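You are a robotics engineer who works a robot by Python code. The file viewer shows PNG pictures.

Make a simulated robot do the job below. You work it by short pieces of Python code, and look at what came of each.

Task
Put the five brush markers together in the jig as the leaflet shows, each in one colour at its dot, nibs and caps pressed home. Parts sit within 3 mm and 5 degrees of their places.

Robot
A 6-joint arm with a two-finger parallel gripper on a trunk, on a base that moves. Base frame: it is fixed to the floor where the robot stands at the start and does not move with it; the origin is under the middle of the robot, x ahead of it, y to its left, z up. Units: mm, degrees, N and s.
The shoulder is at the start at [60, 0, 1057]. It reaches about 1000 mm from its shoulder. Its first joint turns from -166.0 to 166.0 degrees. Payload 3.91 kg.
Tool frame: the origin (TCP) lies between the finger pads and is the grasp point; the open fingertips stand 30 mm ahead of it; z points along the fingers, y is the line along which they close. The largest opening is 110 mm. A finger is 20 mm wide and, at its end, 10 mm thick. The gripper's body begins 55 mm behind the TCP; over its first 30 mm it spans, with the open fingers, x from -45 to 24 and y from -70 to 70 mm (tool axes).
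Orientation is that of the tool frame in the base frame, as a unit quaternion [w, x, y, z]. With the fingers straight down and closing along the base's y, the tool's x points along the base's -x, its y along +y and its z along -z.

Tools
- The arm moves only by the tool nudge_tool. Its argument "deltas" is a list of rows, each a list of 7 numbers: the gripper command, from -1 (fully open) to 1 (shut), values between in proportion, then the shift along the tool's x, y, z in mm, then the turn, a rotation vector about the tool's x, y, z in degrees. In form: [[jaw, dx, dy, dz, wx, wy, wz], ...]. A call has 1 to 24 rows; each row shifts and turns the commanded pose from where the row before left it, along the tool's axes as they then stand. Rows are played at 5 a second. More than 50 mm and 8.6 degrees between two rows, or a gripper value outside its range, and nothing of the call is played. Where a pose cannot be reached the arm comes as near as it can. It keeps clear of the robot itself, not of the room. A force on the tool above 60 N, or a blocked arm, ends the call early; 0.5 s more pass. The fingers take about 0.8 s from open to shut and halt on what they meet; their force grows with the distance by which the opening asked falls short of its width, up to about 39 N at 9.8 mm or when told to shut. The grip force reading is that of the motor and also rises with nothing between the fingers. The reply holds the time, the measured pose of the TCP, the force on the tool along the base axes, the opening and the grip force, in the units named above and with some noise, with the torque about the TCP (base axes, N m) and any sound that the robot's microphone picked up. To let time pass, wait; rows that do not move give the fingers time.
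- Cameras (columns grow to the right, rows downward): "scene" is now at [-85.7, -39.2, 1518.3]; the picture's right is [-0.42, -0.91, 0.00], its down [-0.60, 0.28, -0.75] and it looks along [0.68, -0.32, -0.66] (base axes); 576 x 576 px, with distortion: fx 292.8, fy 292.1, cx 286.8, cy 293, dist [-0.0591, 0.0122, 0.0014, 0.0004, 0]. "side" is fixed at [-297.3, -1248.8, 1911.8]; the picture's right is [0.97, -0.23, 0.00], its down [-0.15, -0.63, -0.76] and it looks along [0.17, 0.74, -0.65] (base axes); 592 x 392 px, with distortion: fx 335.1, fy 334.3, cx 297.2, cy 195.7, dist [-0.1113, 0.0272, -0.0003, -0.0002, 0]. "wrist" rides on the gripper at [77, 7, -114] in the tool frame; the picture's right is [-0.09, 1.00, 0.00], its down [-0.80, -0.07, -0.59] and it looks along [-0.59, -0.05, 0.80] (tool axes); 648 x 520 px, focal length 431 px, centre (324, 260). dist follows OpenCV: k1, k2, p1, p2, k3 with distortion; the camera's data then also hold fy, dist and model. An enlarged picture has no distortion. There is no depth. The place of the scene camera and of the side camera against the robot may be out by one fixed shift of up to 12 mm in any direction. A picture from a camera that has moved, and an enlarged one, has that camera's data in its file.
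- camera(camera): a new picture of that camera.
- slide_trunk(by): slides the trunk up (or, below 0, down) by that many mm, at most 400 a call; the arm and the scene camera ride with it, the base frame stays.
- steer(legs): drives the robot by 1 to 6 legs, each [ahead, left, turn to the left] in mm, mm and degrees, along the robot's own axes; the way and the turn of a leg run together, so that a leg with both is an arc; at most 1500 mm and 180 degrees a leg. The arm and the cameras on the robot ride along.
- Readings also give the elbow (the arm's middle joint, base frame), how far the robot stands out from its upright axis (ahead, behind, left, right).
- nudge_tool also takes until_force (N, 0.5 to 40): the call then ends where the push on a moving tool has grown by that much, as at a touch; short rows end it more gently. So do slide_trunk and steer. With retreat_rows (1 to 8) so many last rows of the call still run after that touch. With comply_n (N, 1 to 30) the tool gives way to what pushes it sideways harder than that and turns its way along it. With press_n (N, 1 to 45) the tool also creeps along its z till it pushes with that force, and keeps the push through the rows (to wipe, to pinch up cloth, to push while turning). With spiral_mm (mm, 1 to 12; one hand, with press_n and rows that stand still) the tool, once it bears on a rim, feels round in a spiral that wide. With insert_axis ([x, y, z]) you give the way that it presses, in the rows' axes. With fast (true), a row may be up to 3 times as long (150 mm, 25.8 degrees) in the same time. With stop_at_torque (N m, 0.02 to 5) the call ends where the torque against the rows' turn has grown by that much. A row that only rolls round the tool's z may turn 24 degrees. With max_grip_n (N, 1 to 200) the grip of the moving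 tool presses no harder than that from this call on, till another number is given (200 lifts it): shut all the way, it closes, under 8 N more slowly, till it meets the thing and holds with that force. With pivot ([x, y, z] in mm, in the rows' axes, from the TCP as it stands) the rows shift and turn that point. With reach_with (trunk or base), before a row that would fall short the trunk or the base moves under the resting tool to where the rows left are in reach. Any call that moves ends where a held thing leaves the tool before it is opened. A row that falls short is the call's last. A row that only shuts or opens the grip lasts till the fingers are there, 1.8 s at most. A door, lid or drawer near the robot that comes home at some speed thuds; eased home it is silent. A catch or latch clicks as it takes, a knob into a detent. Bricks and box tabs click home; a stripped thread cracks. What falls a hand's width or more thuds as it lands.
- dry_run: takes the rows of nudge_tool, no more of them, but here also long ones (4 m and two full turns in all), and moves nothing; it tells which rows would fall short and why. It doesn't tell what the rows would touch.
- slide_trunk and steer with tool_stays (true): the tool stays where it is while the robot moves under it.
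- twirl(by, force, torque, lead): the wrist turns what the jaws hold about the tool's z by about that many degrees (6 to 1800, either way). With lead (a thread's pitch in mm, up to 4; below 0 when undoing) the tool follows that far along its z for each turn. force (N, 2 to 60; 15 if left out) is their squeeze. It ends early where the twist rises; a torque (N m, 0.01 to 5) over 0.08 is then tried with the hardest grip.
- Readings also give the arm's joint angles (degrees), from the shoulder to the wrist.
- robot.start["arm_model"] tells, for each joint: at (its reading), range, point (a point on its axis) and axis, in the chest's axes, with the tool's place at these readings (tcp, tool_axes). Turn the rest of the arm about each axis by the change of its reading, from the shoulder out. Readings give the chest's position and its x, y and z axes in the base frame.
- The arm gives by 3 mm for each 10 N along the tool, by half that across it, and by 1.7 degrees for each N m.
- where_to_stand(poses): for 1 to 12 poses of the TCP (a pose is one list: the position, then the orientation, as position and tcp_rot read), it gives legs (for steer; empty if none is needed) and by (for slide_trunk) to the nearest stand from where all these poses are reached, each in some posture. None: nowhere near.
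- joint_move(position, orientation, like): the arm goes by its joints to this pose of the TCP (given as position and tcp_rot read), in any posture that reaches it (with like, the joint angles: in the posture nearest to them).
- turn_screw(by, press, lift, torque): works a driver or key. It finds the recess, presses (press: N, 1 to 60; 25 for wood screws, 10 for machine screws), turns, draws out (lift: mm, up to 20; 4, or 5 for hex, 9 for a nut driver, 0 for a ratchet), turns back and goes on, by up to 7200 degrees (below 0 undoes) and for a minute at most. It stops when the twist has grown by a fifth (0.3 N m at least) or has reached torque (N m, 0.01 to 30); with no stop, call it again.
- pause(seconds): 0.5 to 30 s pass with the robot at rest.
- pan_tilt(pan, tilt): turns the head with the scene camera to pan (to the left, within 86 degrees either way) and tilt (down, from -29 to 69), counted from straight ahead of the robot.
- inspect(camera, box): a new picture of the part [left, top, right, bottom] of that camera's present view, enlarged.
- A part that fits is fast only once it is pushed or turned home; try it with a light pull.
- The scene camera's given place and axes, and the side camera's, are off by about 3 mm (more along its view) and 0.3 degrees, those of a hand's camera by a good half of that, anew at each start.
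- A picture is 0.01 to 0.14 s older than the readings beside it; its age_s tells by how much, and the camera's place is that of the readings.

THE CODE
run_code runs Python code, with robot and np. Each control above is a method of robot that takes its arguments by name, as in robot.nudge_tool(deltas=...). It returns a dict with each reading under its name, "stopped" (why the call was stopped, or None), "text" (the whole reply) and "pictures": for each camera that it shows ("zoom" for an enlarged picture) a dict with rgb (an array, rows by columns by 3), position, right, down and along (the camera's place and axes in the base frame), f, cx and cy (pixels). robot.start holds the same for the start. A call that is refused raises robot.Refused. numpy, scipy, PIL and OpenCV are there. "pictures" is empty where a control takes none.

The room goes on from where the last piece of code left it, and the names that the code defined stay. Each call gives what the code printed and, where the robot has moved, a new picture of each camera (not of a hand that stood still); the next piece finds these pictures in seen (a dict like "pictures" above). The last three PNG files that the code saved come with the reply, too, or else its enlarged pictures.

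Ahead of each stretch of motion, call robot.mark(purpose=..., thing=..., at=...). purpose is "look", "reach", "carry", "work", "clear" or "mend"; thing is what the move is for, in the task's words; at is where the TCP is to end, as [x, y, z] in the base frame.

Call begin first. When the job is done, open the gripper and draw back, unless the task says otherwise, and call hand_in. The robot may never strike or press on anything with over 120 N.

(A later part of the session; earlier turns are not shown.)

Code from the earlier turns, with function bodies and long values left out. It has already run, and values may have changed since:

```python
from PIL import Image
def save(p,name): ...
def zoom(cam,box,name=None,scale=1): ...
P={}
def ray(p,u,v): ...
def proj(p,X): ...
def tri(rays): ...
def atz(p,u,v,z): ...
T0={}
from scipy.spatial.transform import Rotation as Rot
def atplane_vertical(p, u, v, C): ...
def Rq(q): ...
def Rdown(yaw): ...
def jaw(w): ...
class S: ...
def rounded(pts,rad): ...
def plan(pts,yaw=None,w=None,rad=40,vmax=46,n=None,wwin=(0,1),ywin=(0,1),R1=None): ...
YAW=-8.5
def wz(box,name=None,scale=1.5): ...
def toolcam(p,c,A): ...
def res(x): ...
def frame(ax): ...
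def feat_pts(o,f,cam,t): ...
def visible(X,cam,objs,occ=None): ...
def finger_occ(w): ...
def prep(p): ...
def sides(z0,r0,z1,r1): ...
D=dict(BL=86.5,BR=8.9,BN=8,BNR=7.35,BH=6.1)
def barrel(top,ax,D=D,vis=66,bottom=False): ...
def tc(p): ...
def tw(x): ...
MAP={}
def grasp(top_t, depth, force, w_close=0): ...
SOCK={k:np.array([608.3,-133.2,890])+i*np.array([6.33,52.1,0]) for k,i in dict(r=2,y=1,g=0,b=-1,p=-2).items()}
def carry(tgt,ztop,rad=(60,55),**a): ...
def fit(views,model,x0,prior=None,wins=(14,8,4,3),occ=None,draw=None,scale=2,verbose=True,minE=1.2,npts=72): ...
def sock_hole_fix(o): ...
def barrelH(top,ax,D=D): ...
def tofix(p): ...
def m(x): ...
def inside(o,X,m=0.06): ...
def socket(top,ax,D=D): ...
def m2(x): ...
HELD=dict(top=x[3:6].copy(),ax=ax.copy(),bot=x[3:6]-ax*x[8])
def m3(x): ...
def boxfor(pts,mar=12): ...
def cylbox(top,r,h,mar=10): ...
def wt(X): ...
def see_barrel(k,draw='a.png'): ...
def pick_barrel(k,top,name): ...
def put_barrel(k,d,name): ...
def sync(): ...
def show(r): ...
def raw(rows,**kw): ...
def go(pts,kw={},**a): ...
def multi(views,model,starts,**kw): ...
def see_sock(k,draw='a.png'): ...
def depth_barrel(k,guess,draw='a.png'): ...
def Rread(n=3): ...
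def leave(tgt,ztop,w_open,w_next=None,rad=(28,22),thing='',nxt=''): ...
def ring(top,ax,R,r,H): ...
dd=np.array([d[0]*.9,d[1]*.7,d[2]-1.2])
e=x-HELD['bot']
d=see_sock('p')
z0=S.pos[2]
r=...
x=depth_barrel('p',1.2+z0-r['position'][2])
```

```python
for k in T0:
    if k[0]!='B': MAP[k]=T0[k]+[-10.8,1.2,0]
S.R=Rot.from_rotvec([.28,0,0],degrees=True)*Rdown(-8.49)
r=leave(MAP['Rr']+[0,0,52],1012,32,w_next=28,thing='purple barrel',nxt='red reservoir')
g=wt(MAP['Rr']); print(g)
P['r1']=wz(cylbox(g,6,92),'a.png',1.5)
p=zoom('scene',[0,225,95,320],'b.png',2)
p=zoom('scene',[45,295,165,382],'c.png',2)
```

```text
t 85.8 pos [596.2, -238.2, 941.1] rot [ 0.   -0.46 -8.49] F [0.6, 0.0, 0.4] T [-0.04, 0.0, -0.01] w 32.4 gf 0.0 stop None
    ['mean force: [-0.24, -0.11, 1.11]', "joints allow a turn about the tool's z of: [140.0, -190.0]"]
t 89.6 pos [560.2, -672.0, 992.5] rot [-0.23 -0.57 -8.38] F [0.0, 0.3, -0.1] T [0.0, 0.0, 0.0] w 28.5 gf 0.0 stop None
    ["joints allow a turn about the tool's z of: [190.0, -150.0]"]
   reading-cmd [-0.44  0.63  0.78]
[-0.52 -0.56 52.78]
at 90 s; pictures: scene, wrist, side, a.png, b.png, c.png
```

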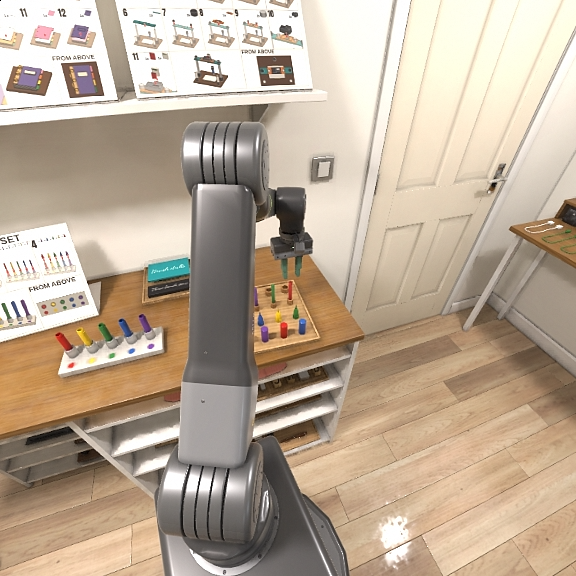

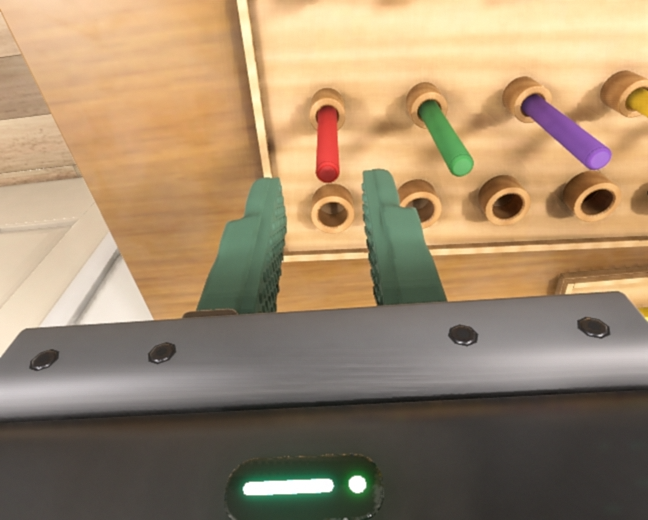

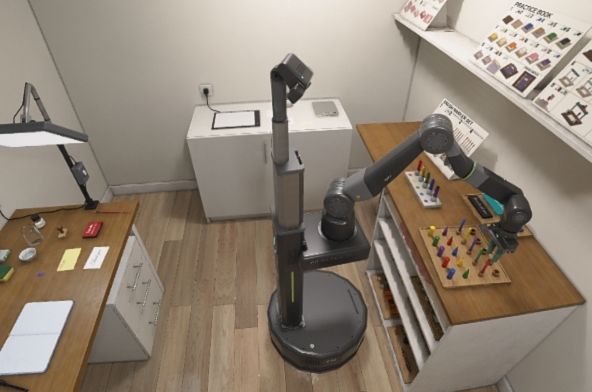

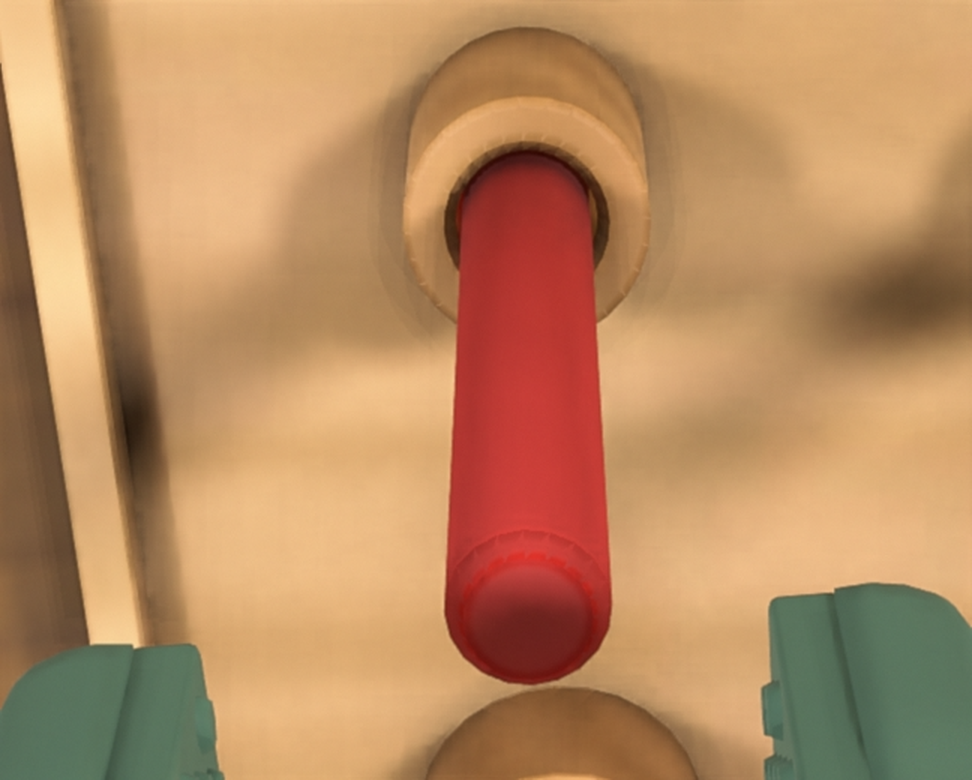

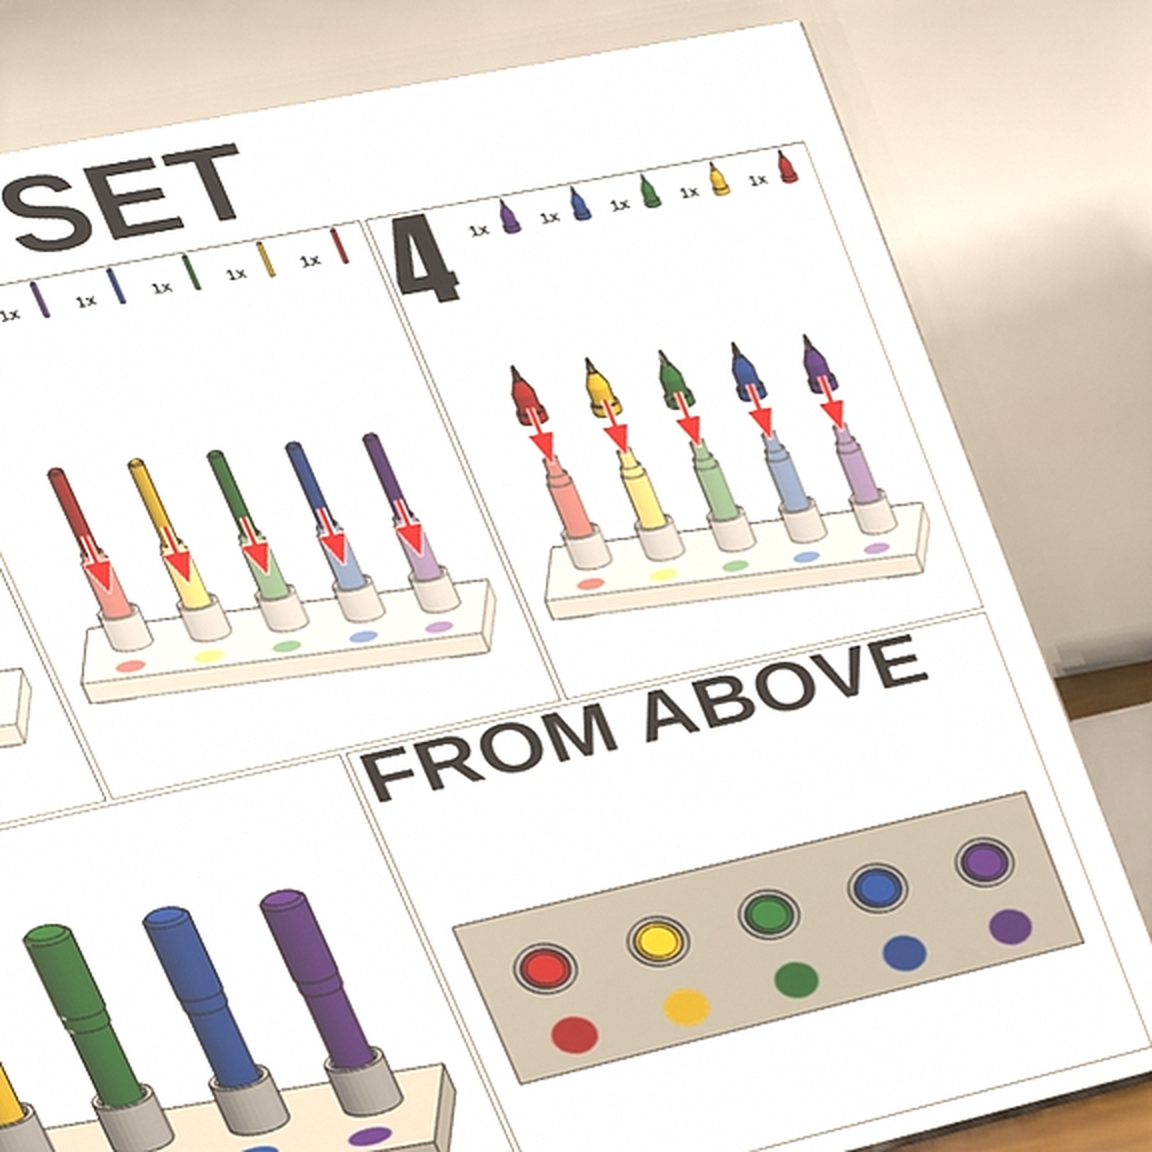

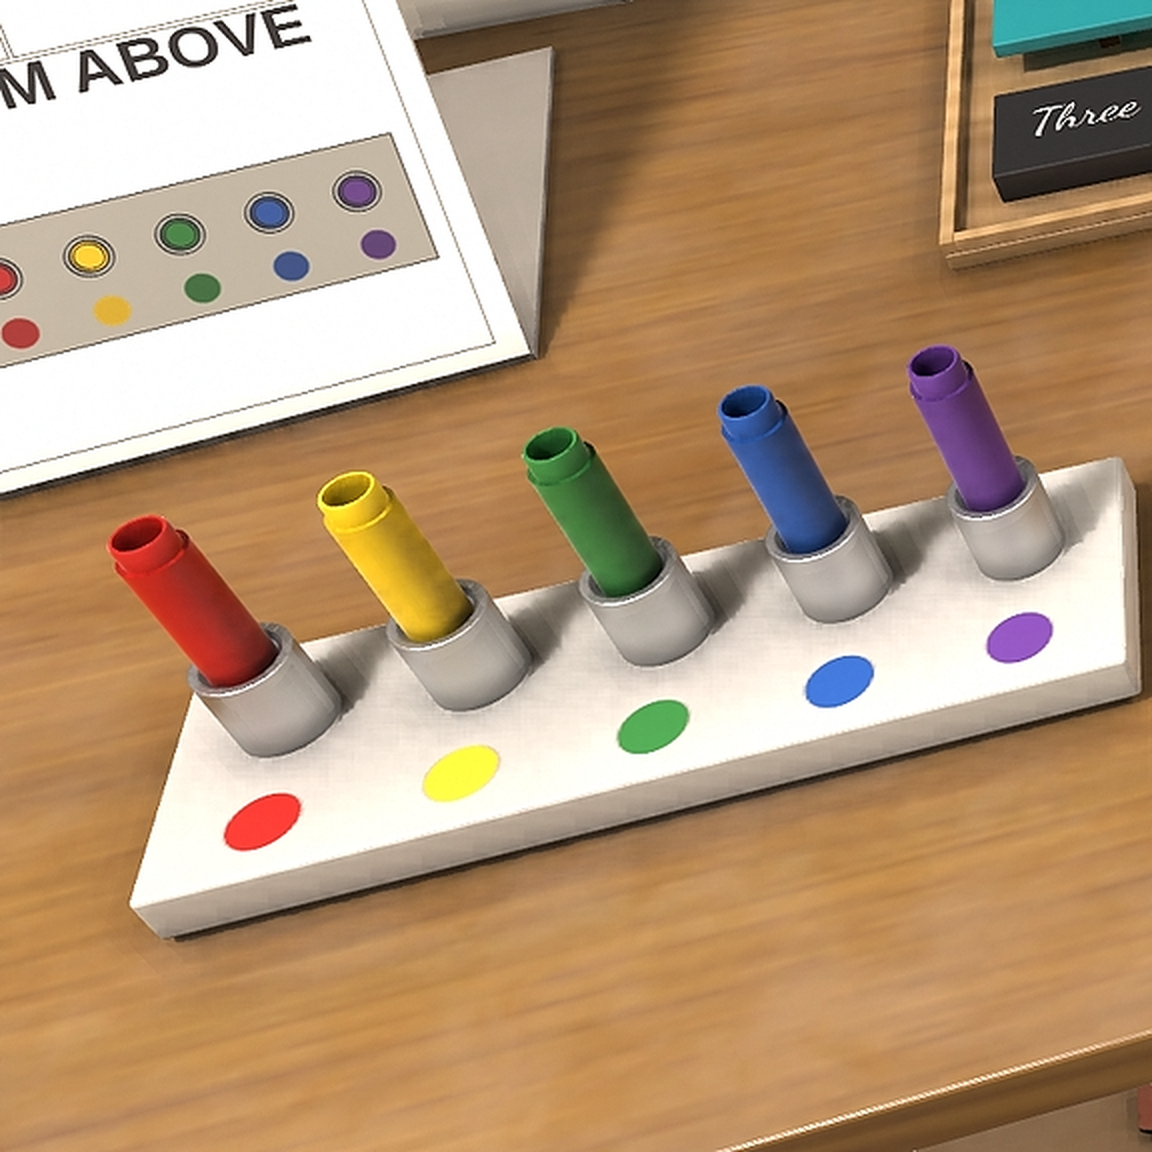

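```python
D.update(RL=91.5,RR=5.2,RC=1.2)
def reservoir(top,ax,D=D,vis=70,bottom=False):
    ax=np.array(ax,float);ax/=np.linalg.norm(ax); L=D['RL'];R=D['RR'];c=D['RC']
    ft=[('c',L-c,R)]+sides(L-vis,R,L-c,R)
    if bottom: ft=[('c',L-c,R),('c',c,R)]+sides(c,R,L-c,R)
    return dict(c=np.array(top)-ax*L,ax=ax,prof=[(0,R-c),(c,R),(L-c,R),(L,R-c)],feats=ft)
def upt(): return Rq(S.last['tcp_rot']).inv().apply([0,0,1.])
print('up',upt())
full=tc(seen['wrist'])
for k,uv in (('r',(328,171)),('g',(461,165)),('p',(599,158))):
    g=atz(full,*uv,53); p=tc(wz(cylbox(g,6,92)))
    x=multi([p],lambda x:[reservoir([x[0],x[1],53],[x[2],x[3],-1],dict(D,RR=x[4])),ring(np.array([x[0]+x[5],x[1]+x[6],53])-np.array([x[2],x[3],-1])*x[7],[x[2],x[3],-1],x[8],x[9],x[10])],[[*g[:2],*upt()[:2],5.2,0,0,73,10.2,6.2,18]],prior=[3,3,.02,.02,.5,.3,.3,3,1,1,2],wins=(12,8,4,3),draw={'r':'a.png','g':'b.png','p':'c.png'}[k],scale=1.2)
    print(k,x,np.degrees(x[2:4]),fit.q)
```

```text
up [-0.01 -0.   -1.  ]
r [-0.97  1.66 -0.01 -0.    5.12 -0.06  0.02 70.77  9.89  6.57 19.49] [-0.64 -0.24] (306, np.float64(0.16713418660665563), np.float64(0.9575163398692811))
g [-2.69 57.42 -0.01 -0.    5.13 -0.06 -0.01 70.91  9.93  6.58 19.5 ] [-0.64 -0.15] (302, np.float64(0.15237627516968177), np.float64(0.9668874172185431))
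p [ -4.42 113.27  -0.01  -0.     5.15  -0.02   0.01  71.19   9.92   6.6   19.77] [-0.58 -0.12] (304, np.float64(0.1611794390537173), np.float64(0.9506578947368421))
at 90 s; pictures: a.png, b.png, c.png
```

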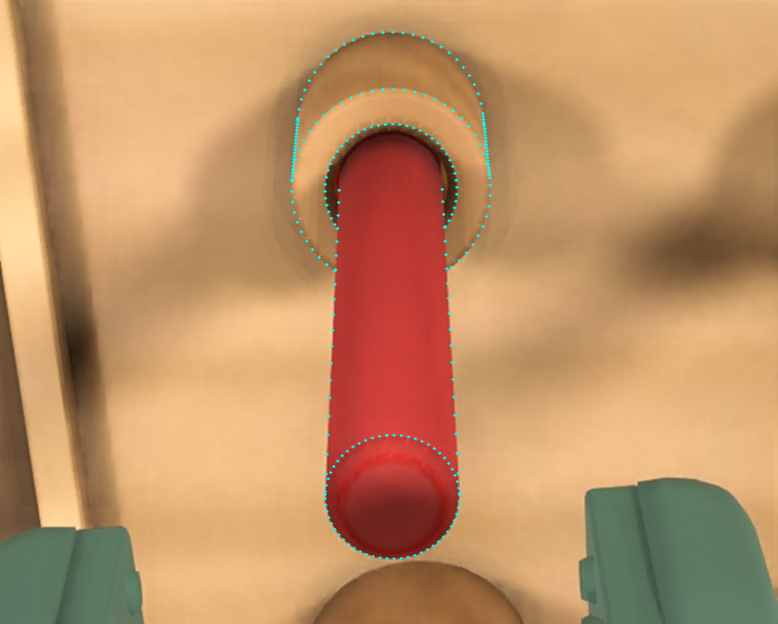

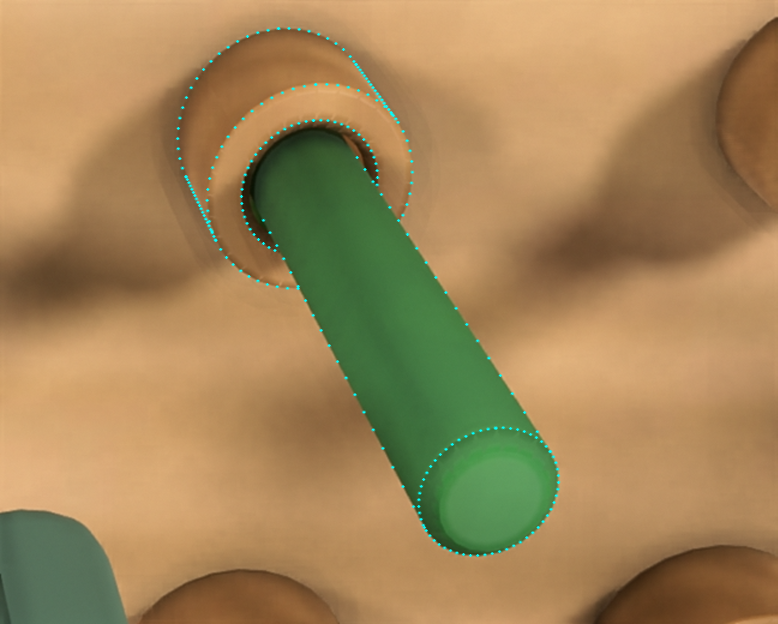

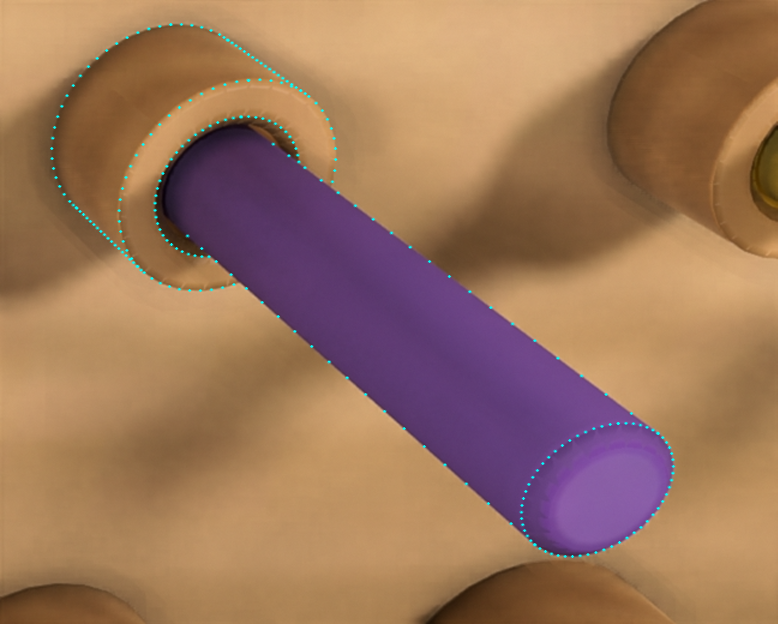

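```python
D.update(RL=90.9,RR=5.15,RC=1.3,HR=9.95,Hr=6.6,HH=19.6,HT=71.2)
def resync():
    S.pos=np.array(S.last['position'],float); S.R=Rq(S.last['tcp_rot'])
def grasp(top_t,depth,force,thing):
    tb=tw(top_t); end=tb+[0,0,30-depth]; mid=tb+[0,0,max(34,top_t[2]-12)]
    robot.mark(purpose='reach',thing=thing,at=end.round(1).tolist())
    rows,p,R,j=plan([mid,end],rad=8,vmax=18,yaw=YAW,ywin=(0,.4))
    rows+=[[j,0,0,0,0,0,0],[1.0,0,0,0,0,0,0]]
    r=robot.nudge_tool(deltas=rows,max_grip_n=force); S.pos=p; S.R=R; S.jaw=1.0
    show(r); print('   reading-cmd',np.array(r['position'])-S.pos); return r
def leave(tgt,ztop,w_open,w_next=None,rad=(28,22),thing='',nxt=''):
    p=S.pos.copy()
    robot.mark(purpose='clear',thing=thing,at=[float(p[0]),float(p[1]),ztop])
    r=robot.nudge_tool(deltas=[[jaw(w_open),0,0,0,0,0,0]]); S.jaw=jaw(w_open); show(r); resync(); p=S.pos.copy()
    robot.mark(purpose='reach',thing=nxt,at=np.round(tgt,1).tolist())
    return go([[p[0],p[1],ztop],[tgt[0],tgt[1],ztop],tgt],rad=list(rad),w=w_next,wwin=(.3,.7),yaw=YAW,ywin=(.2,.8))
S.R=Rq(S.last['tcp_rot'])
r=grasp([-1.28,1.64,53.65],11,15,'red reservoir')
assert 8<r['gripper_width']<11.5
p=wz([270,110,378,230],'a.png')
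BT={k:SOCK[k]+[0,0,56.5+.5] for k in SOCK}; print(BT)
```

```text
t 92.3 pos [561.3, -672.3, 959.3] rot [ 0.23  0.46 -8.95] F [-0.3, -0.4, 0.2] T [-0.01, -0.01, 0.0] w 8.9 gf 21.0 stop None
    ['mean force: [0.09, -0.11, 0.1]', "joints allow a turn about the tool's z of: [190.0, -150.0]"]
   reading-cmd [-1.36 -0.85  2.22]
{'r': array([620.03, -31.22, 947.04]), 'y': array([613.95, -83.26, 947.04]), 'g': array([ 607.87, -135.31,  947.04]), 'b': array([ 601.8 , -187.36,  947.04]), 'p': array([ 595.72, -239.4 ,  947.04])}
at 92 s; pictures: scene, wrist, side, a.png
```

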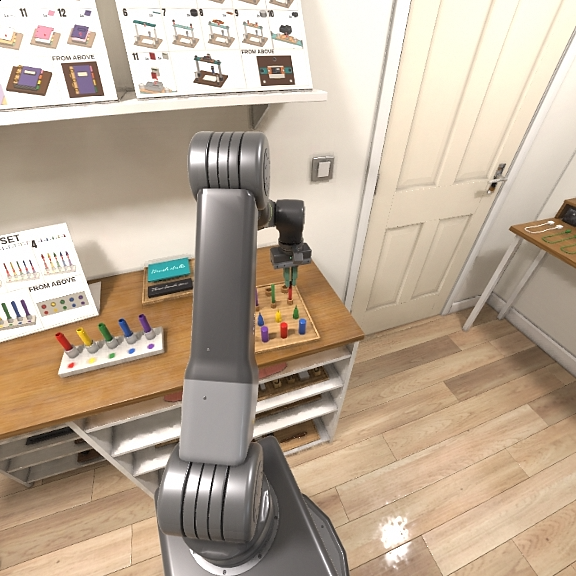

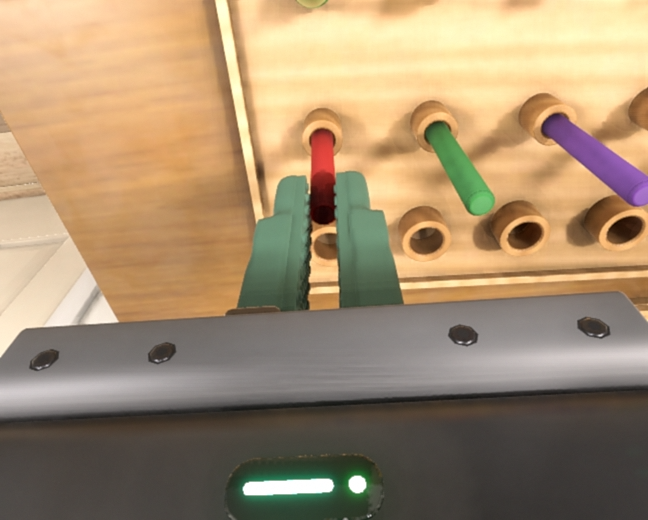

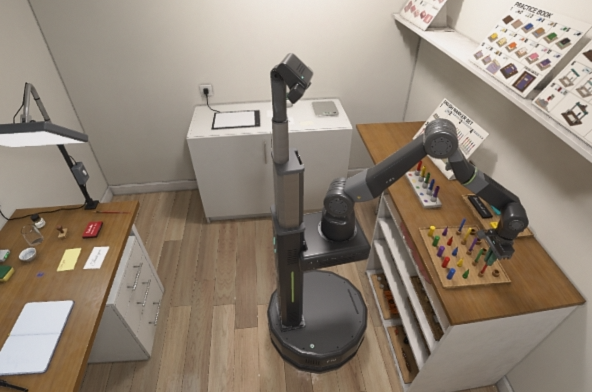

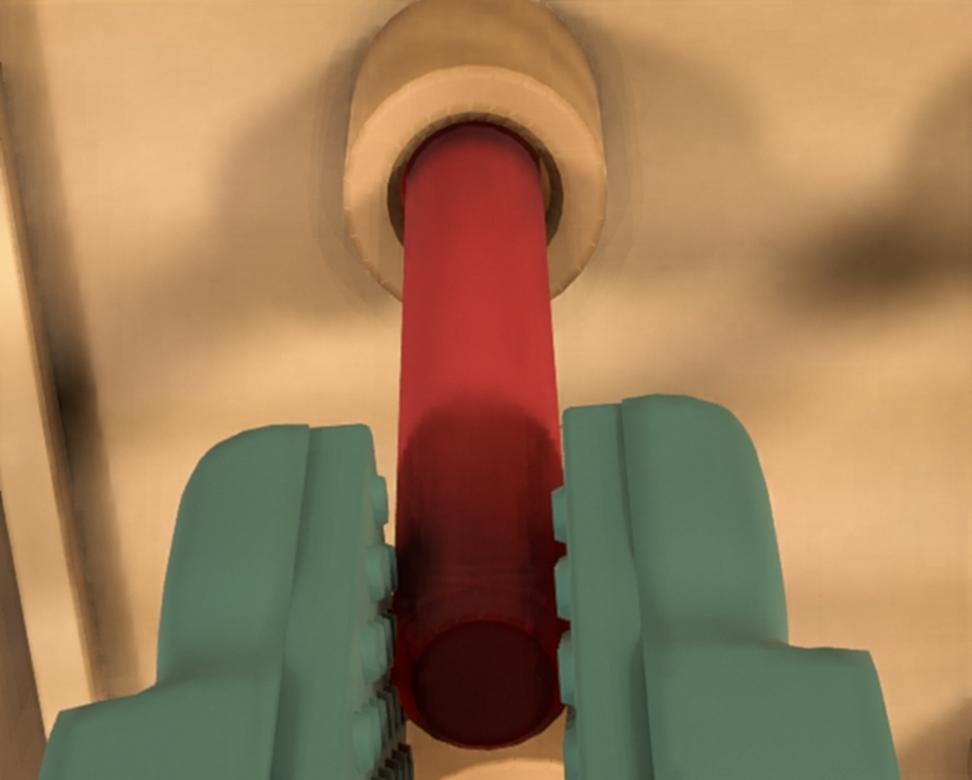

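```python
tgt=BT['r']+[0,0,110+7]
robot.mark(purpose='carry',thing='red reservoir',at=tgt.round(1).tolist())
r=carry(tgt,1092,rad=(62,28))
def both_fit(k,heldmodel,starts,prior,tgtmodel,g,boxes,draw='a.png',side=False):
    w=S.last['gripper_width']; oc=finger_occ(w)
    vs=[tc(wz(b)) for b in boxes]
    xb=multi(vs[:1],lambda x:[heldmodel(x)],starts,prior=prior,wins=(8,5,3),occ=oc); qh=fit.q; nb=len(xb)
    xt=multi(vs[1:2],lambda x:tgtmodel(x)+[dict(heldmodel(xb),feats=[])],[np.array(g)+[dx,dy,0] for dx,dy in ((0,0),(1.5,1.5),(-1.5,1.5),(1.5,-1.5),(-1.5,-1.5))],prior=[2,2,1],wins=(10,6,4,3),occ=oc); qt=fit.q
    x=fit(vs,lambda x:tgtmodel(x[:3])+[heldmodel(x[3:])],[*xt,*xb],prior=[3,3,3]+list(prior),wins=(5,4,3),occ=oc,draw=draw,scale=1.3 if len(vs)==2 else 1)
    print('  q held',np.round(qh,2),'q target',np.round(qt,2))
    return x
def resH(x): return reservoir(x[:3],[x[3],x[4],-1],bottom=True)
def bar_t(x):
    u=upt(); return [barrel(x[:3],u,vis=52),socket(x[:3]-u*56.6,u)]
g=wt(BT['r']); print(g)
x=both_fit('r',resH,[[dx,0,19.5,tx,0] for dx in (-1.5,0,1.5) for tx in (-.015,0,.015)],[1,.5,1,.02,.02],bar_t,g,[[265,100,385,230],[265,65,385,161]])
ax=np.array([x[6],x[7],-1]);ax/=np.linalg.norm(ax); bot=x[3:6]-ax*D['RL']; print('bot',bot,'tilt',np.degrees(x[6:8]),'up',np.degrees(upt()[:2]),'delta',x[:3]-bot)
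ps=zoom('side',[400,125,450,175],'b.png',2)
```

```text
t 97.4 pos [620.8, -31.8, 1062.4] rot [ 0.11  0.46 -8.95] F [-0.7, 1.1, 0.2] T [0.02, -0.01, -0.01] w 8.9 gf 21.0 stop None
    ["joints allow a turn about the tool's z of: [130.0, -210.0]"]
   reading-cmd [ 0.77 -0.58 -1.64]
[  0.85   0.46 115.36]
  fit [  2.08  -0.11 114.32  -1.06   0.07  19.28   0.01   0.01] n 684 med 0.32 inl 0.77
  q held [99.    0.1   0.95] q target [351.     0.58   0.64]
bot [ -1.66  -1.04 110.17] tilt [0.38 0.7 ] up [0.47 0.08] delta [3.73 0.93 4.15]
at 97 s; pictures: scene, wrist, side, a.png, b.png
```

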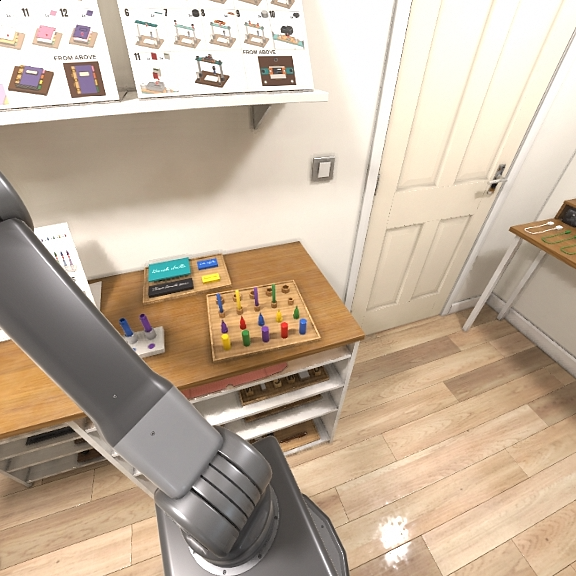

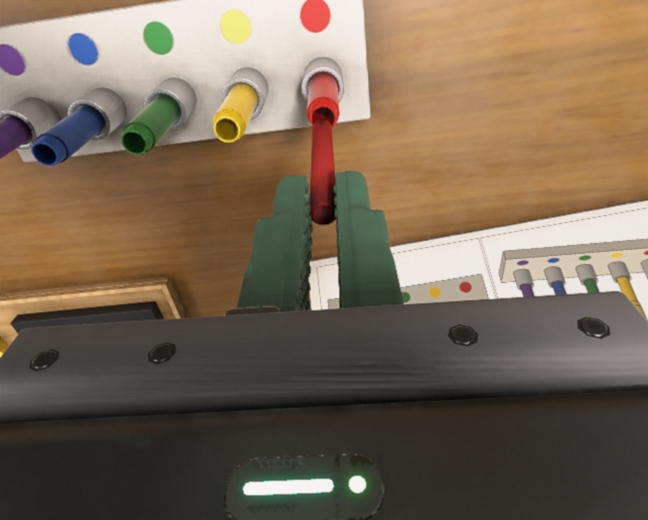

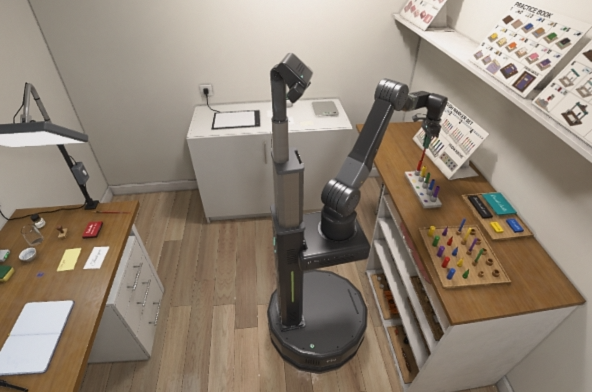

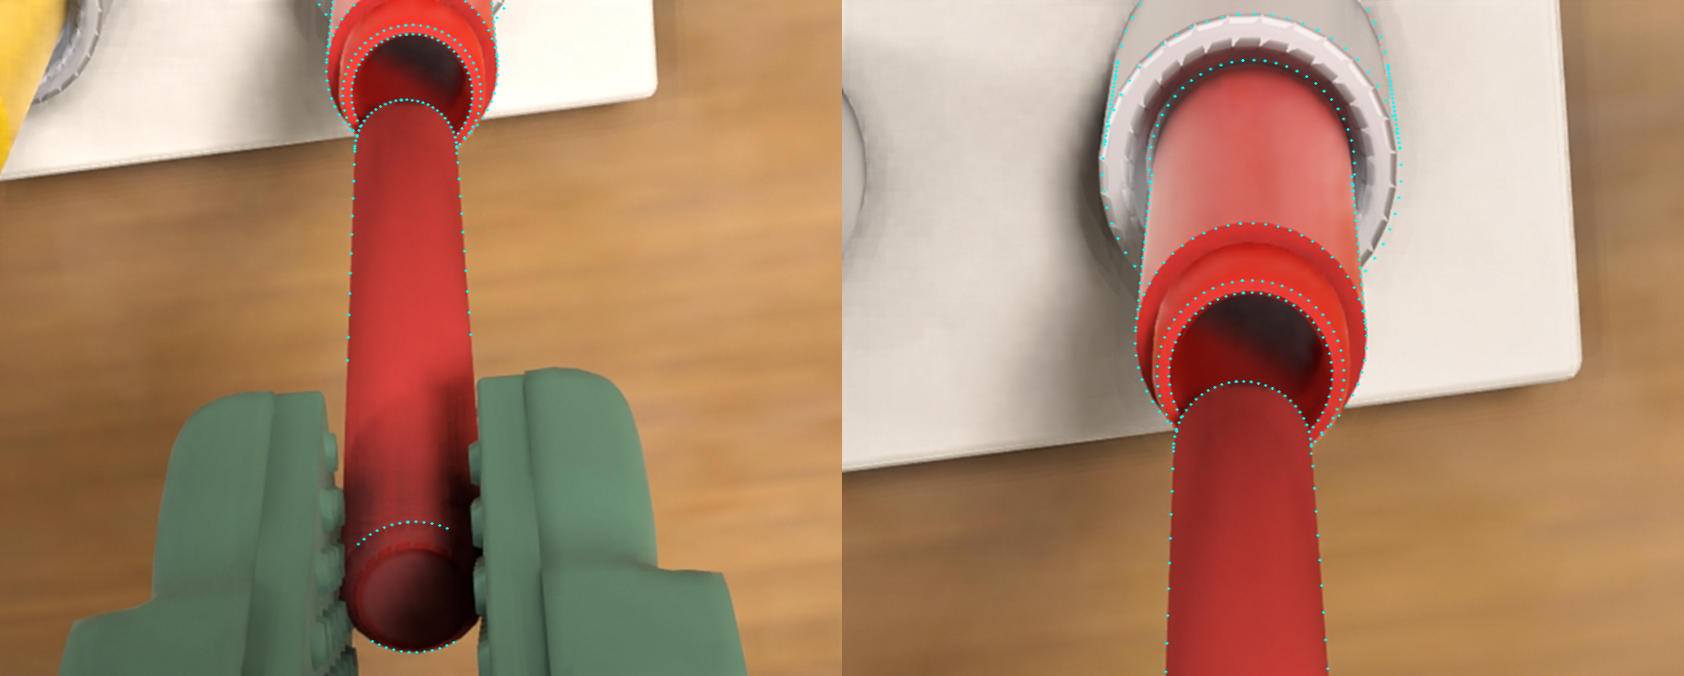

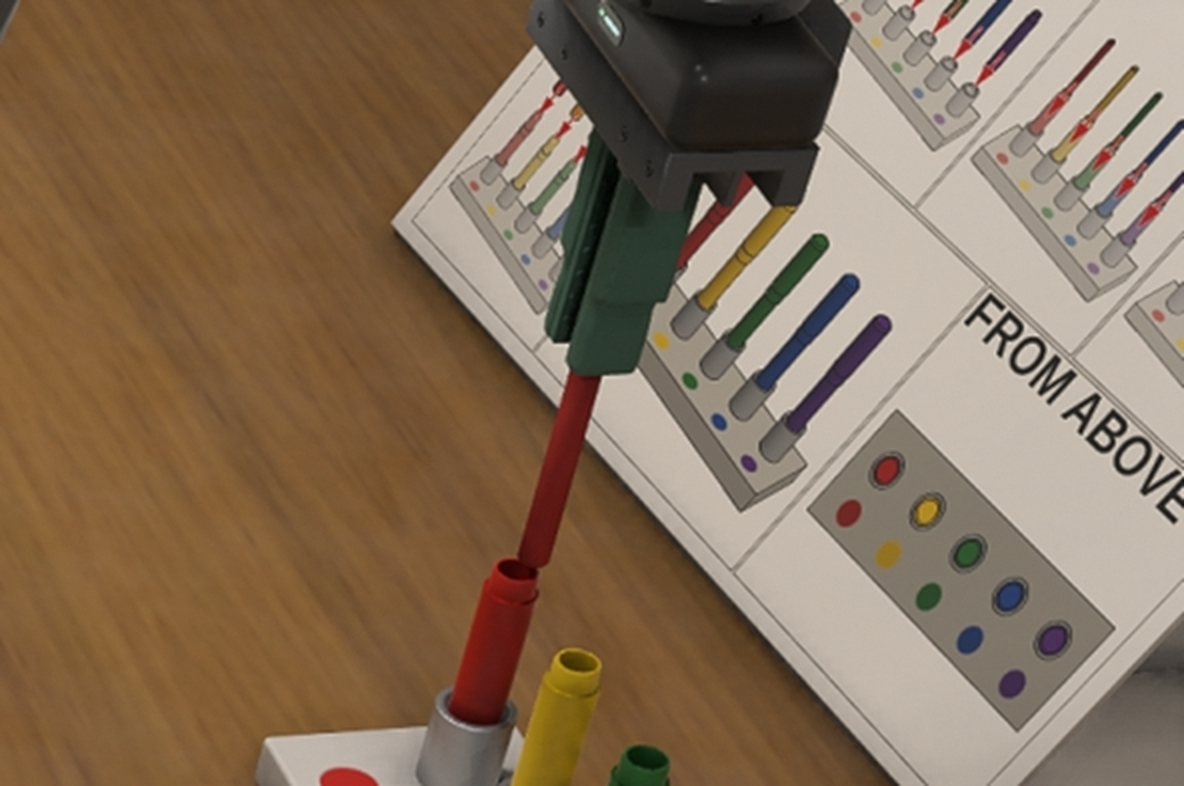

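```python
def bar_t(x):
    # x: barrel top (3), barrel lean (2), socket offset (2)
    u=upt(); a=u+[x[3],x[4],0]; a/=np.linalg.norm(a)
    return [barrel(x[:3],a,vis=52),socket(x[:3]-a*56.6+[x[5],x[6],0],u)]
def side_for(k,ztop=140):
    c=proj(dict(robot.start['pictures']['side']),SOCK[k]+[11,0,60]); 
    # rough, the true picture is distorted
    u,v=c[0]*.985+4,c[1]
    return zoom('side',[int(u-25),int(v-25),int(u+25),int(v+20)])
def joint(k,heldmodel,xh,ph,tgtmodel,xt,pt,boxes,draw='a.png',use_side=True):
    w=S.last['gripper_width']; oc=finger_occ(w); vs=[tc(wz(b)) for b in boxes]; nt=len(xt); nh=len(xh)
    mdl=lambda x:tgtmodel(x[:nt])+[heldmodel(x[nt:nt+nh])]
    x=fit(vs,mdl,[*xt,*xh],prior=list(pt)+list(ph),wins=(6,4,3),occ=oc,verbose=False); q0=fit.q
    if not use_side: return x[:nt],x[nt:nt+nh]
    sv=tofix(side_for(k)); sv['sh']=0
    objs=mdl(x)
    sh=multi([sv],lambda s:objs,[[a,b] for a in (-3,-1,1) for b in (1,3,5)],prior=[3,3],wins=(4,3),occ=oc); qs=fit.q
    sv['sh']=nt+nh; sv['wk']=.8
    x2=fit(vs+[sv],mdl,[*x,*sh],prior=list(pt)+list(ph)+[5,5],wins=(4,3),occ=oc,draw=draw,scale=1.2,verbose=False)
    print('  wrist only',x,np.round(q0,2),'\n  with side ',x2,np.round(fit.q,2),np.round(qs,2))
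    return x2[:nt],x2[nt:nt+nh]
def resbot(xh):
    ax=np.array([xh[3],xh[4],-1]);ax/=np.linalg.norm(ax); return xh[:3]-ax*D['RL']
xt,xh=joint('r',resH,x[3:],[1,.5,1,.02,.02],bar_t,[*x[:3],0,0,0,0],[2,2,2,.01,.01,.2,.2],[[265,100,385,230],[265,50,385,146]])
print(xt[:3]-resbot(xh))
```

```text
wrist only [  1.86  -0.1  115.03  -0.01   0.    -0.38  -0.36  -1.07   0.07  19.29   0.01   0.01] [693.     0.23   0.89] 
  with side  [  1.89  -0.11 114.86  -0.01  -0.    -0.51  -0.38  -1.81  -0.01  20.49   0.     0.01  -2.29   3.01] [1151.      0.33    0.86] [401.     0.45   0.82]
[3.93 0.98 3.47]
at 97 s; pictures: none, as the robot has not moved
```

```python
d=xt[:3]-resbot(xh); d[0]-=.2
robot.mark(purpose='carry',thing='red reservoir',at=tw([d[0],d[1],xt[2]-32]).round(1).tolist())
dd=np.array([d[0]*.9,d[1]*.8,d[2]-2.0])
r=raw([[1,dd[0]*.5,dd[1]*.5,dd[2]*.3,0,0,0],[1,dd[0]*.5,dd[1]*.5,dd[2]*.7,0,0,0]])
def retarget(heldmodel,xh,tgtmodel,xt,pt,box,draw='a.png'):
    oc=finger_occ(S.last['gripper_width']); v=[tc(wz(box))]; hm=dict(heldmodel(xh),feats=[])
    st=[np.r_[np.array(xt[:3])+[dx,dy,0],xt[3:]] for dx,dy in ((0,0),(1.2,1.2),(-1.2,1.2),(1.2,-1.2),(-1.2,-1.2))]
    x=multi(v,lambda x:tgtmodel(x)+[hm],st,prior=pt,wins=(10,6,4,3),occ=oc); q=fit.q
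    x=fit(v,lambda x:tgtmodel(x)+[heldmodel(xh)],x,prior=pt,wins=(3,),occ=oc,draw=draw,scale=1.3,verbose=False)
    print('  target',x,np.round(q,2)); retarget.q=q; return x
xt2=retarget(resH,xh,bar_t,np.r_[xt[:3]-dd,xt[3:]],[2,2,.7,.005,.005,.1,.1],[265,55,385,151])
e=xt2[:3]-resbot(xh); print('cmd',dd,'actual',xt[:3]-xt2[:3],'left',e)
```

```text
t 98.0 pos [617.7, -30.1, 1063.1] rot [ 0.11  0.46 -8.95] F [0.8, -0.4, 0.3] T [-0.01, -0.02, 0.02] w 8.9 gf 21.4 stop None
    ["joints allow a turn about the tool's z of: [130.0, -210.0]"]
   reading-cmd [ 0.88 -0.16  0.53]
  target [ -0.97  -0.98 114.84  -0.01  -0.    -0.58  -0.4 ] [362.     0.25   0.87]
cmd [3.36 0.79 1.47] actual [2.86 0.87 0.01] left [1.07 0.11 3.45]
at 98 s; pictures: scene, wrist, side, a.png
```

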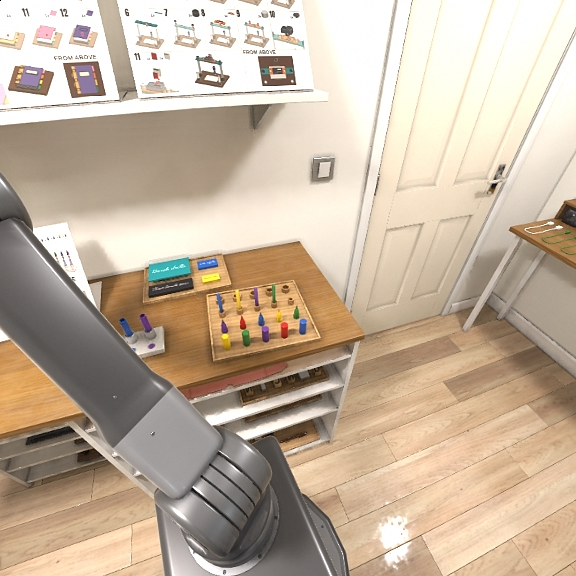

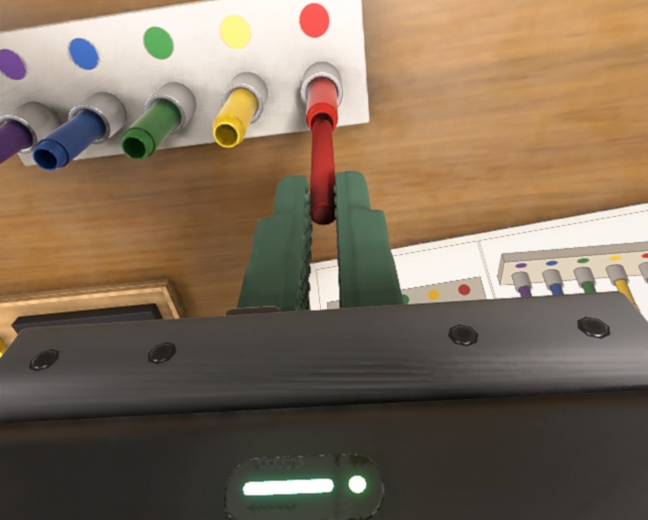

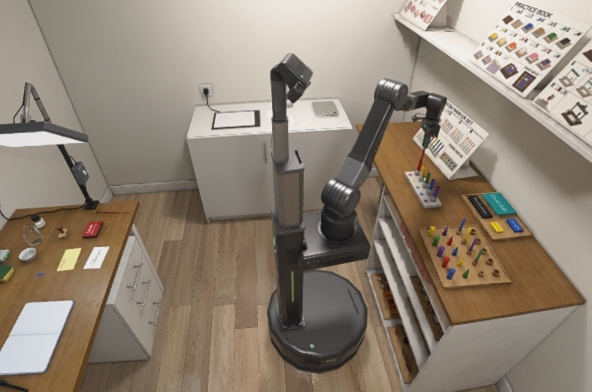

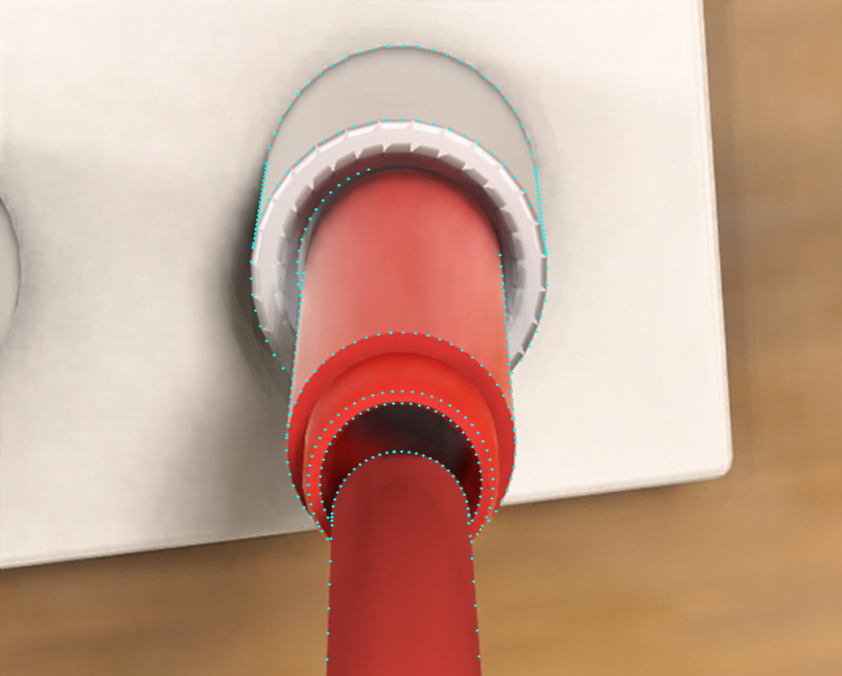

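```python
def slide_res(e,xt2,xh,gap=2.0):
    L=xt2[2]-30-gap; ax=-np.array([xh[3],xh[4],-1.])
    dz=[1.5,2.5,3,5]; rest=L-sum(dz)-6.5; dz+= [rest/6]*6+[3,2,1.5]
    rows=[[1,e[0]*.8,e[1]*.8,dz[0],0,0,0]]+[[1,ax[0]*z*(i>1),ax[1]*z*(i>1),z,0,0,0] for i,z in enumerate(dz[1:])]
    return raw(rows,until_force=4),L
r,L=slide_res(e,xt2,xh)
pa=wz([250,130,400,250],'a.png',2)
ps=side_for('r'); Image.fromarray(ps['rgb']).resize((1184,786),Image.LANCZOS).save('b.png')
```

```text
t 102.8 pos [616.8, -31.5, 982.7] rot [ 0.11  0.46 -8.95] F [0.1, 1.0, 0.7] T [0.05, -0.05, -0.01] w 8.9 gf 21.0 stop stopped in row 13: the force on the tool changed by as much as was asked; the commanded pose now lies on the row's line, as far along as the tool got
    ["joints allow a turn about the tool's z of: [130.0, -210.0]", "stopped in row 13: the force on the tool changed by as much as was asked; the commanded pose now lies on the row's line, as far along as the tool got"]
   reading-cmd [ 0.76 -0.86  0.  ]
at 103 s; pictures: scene, wrist, side, a.png, b.png
```

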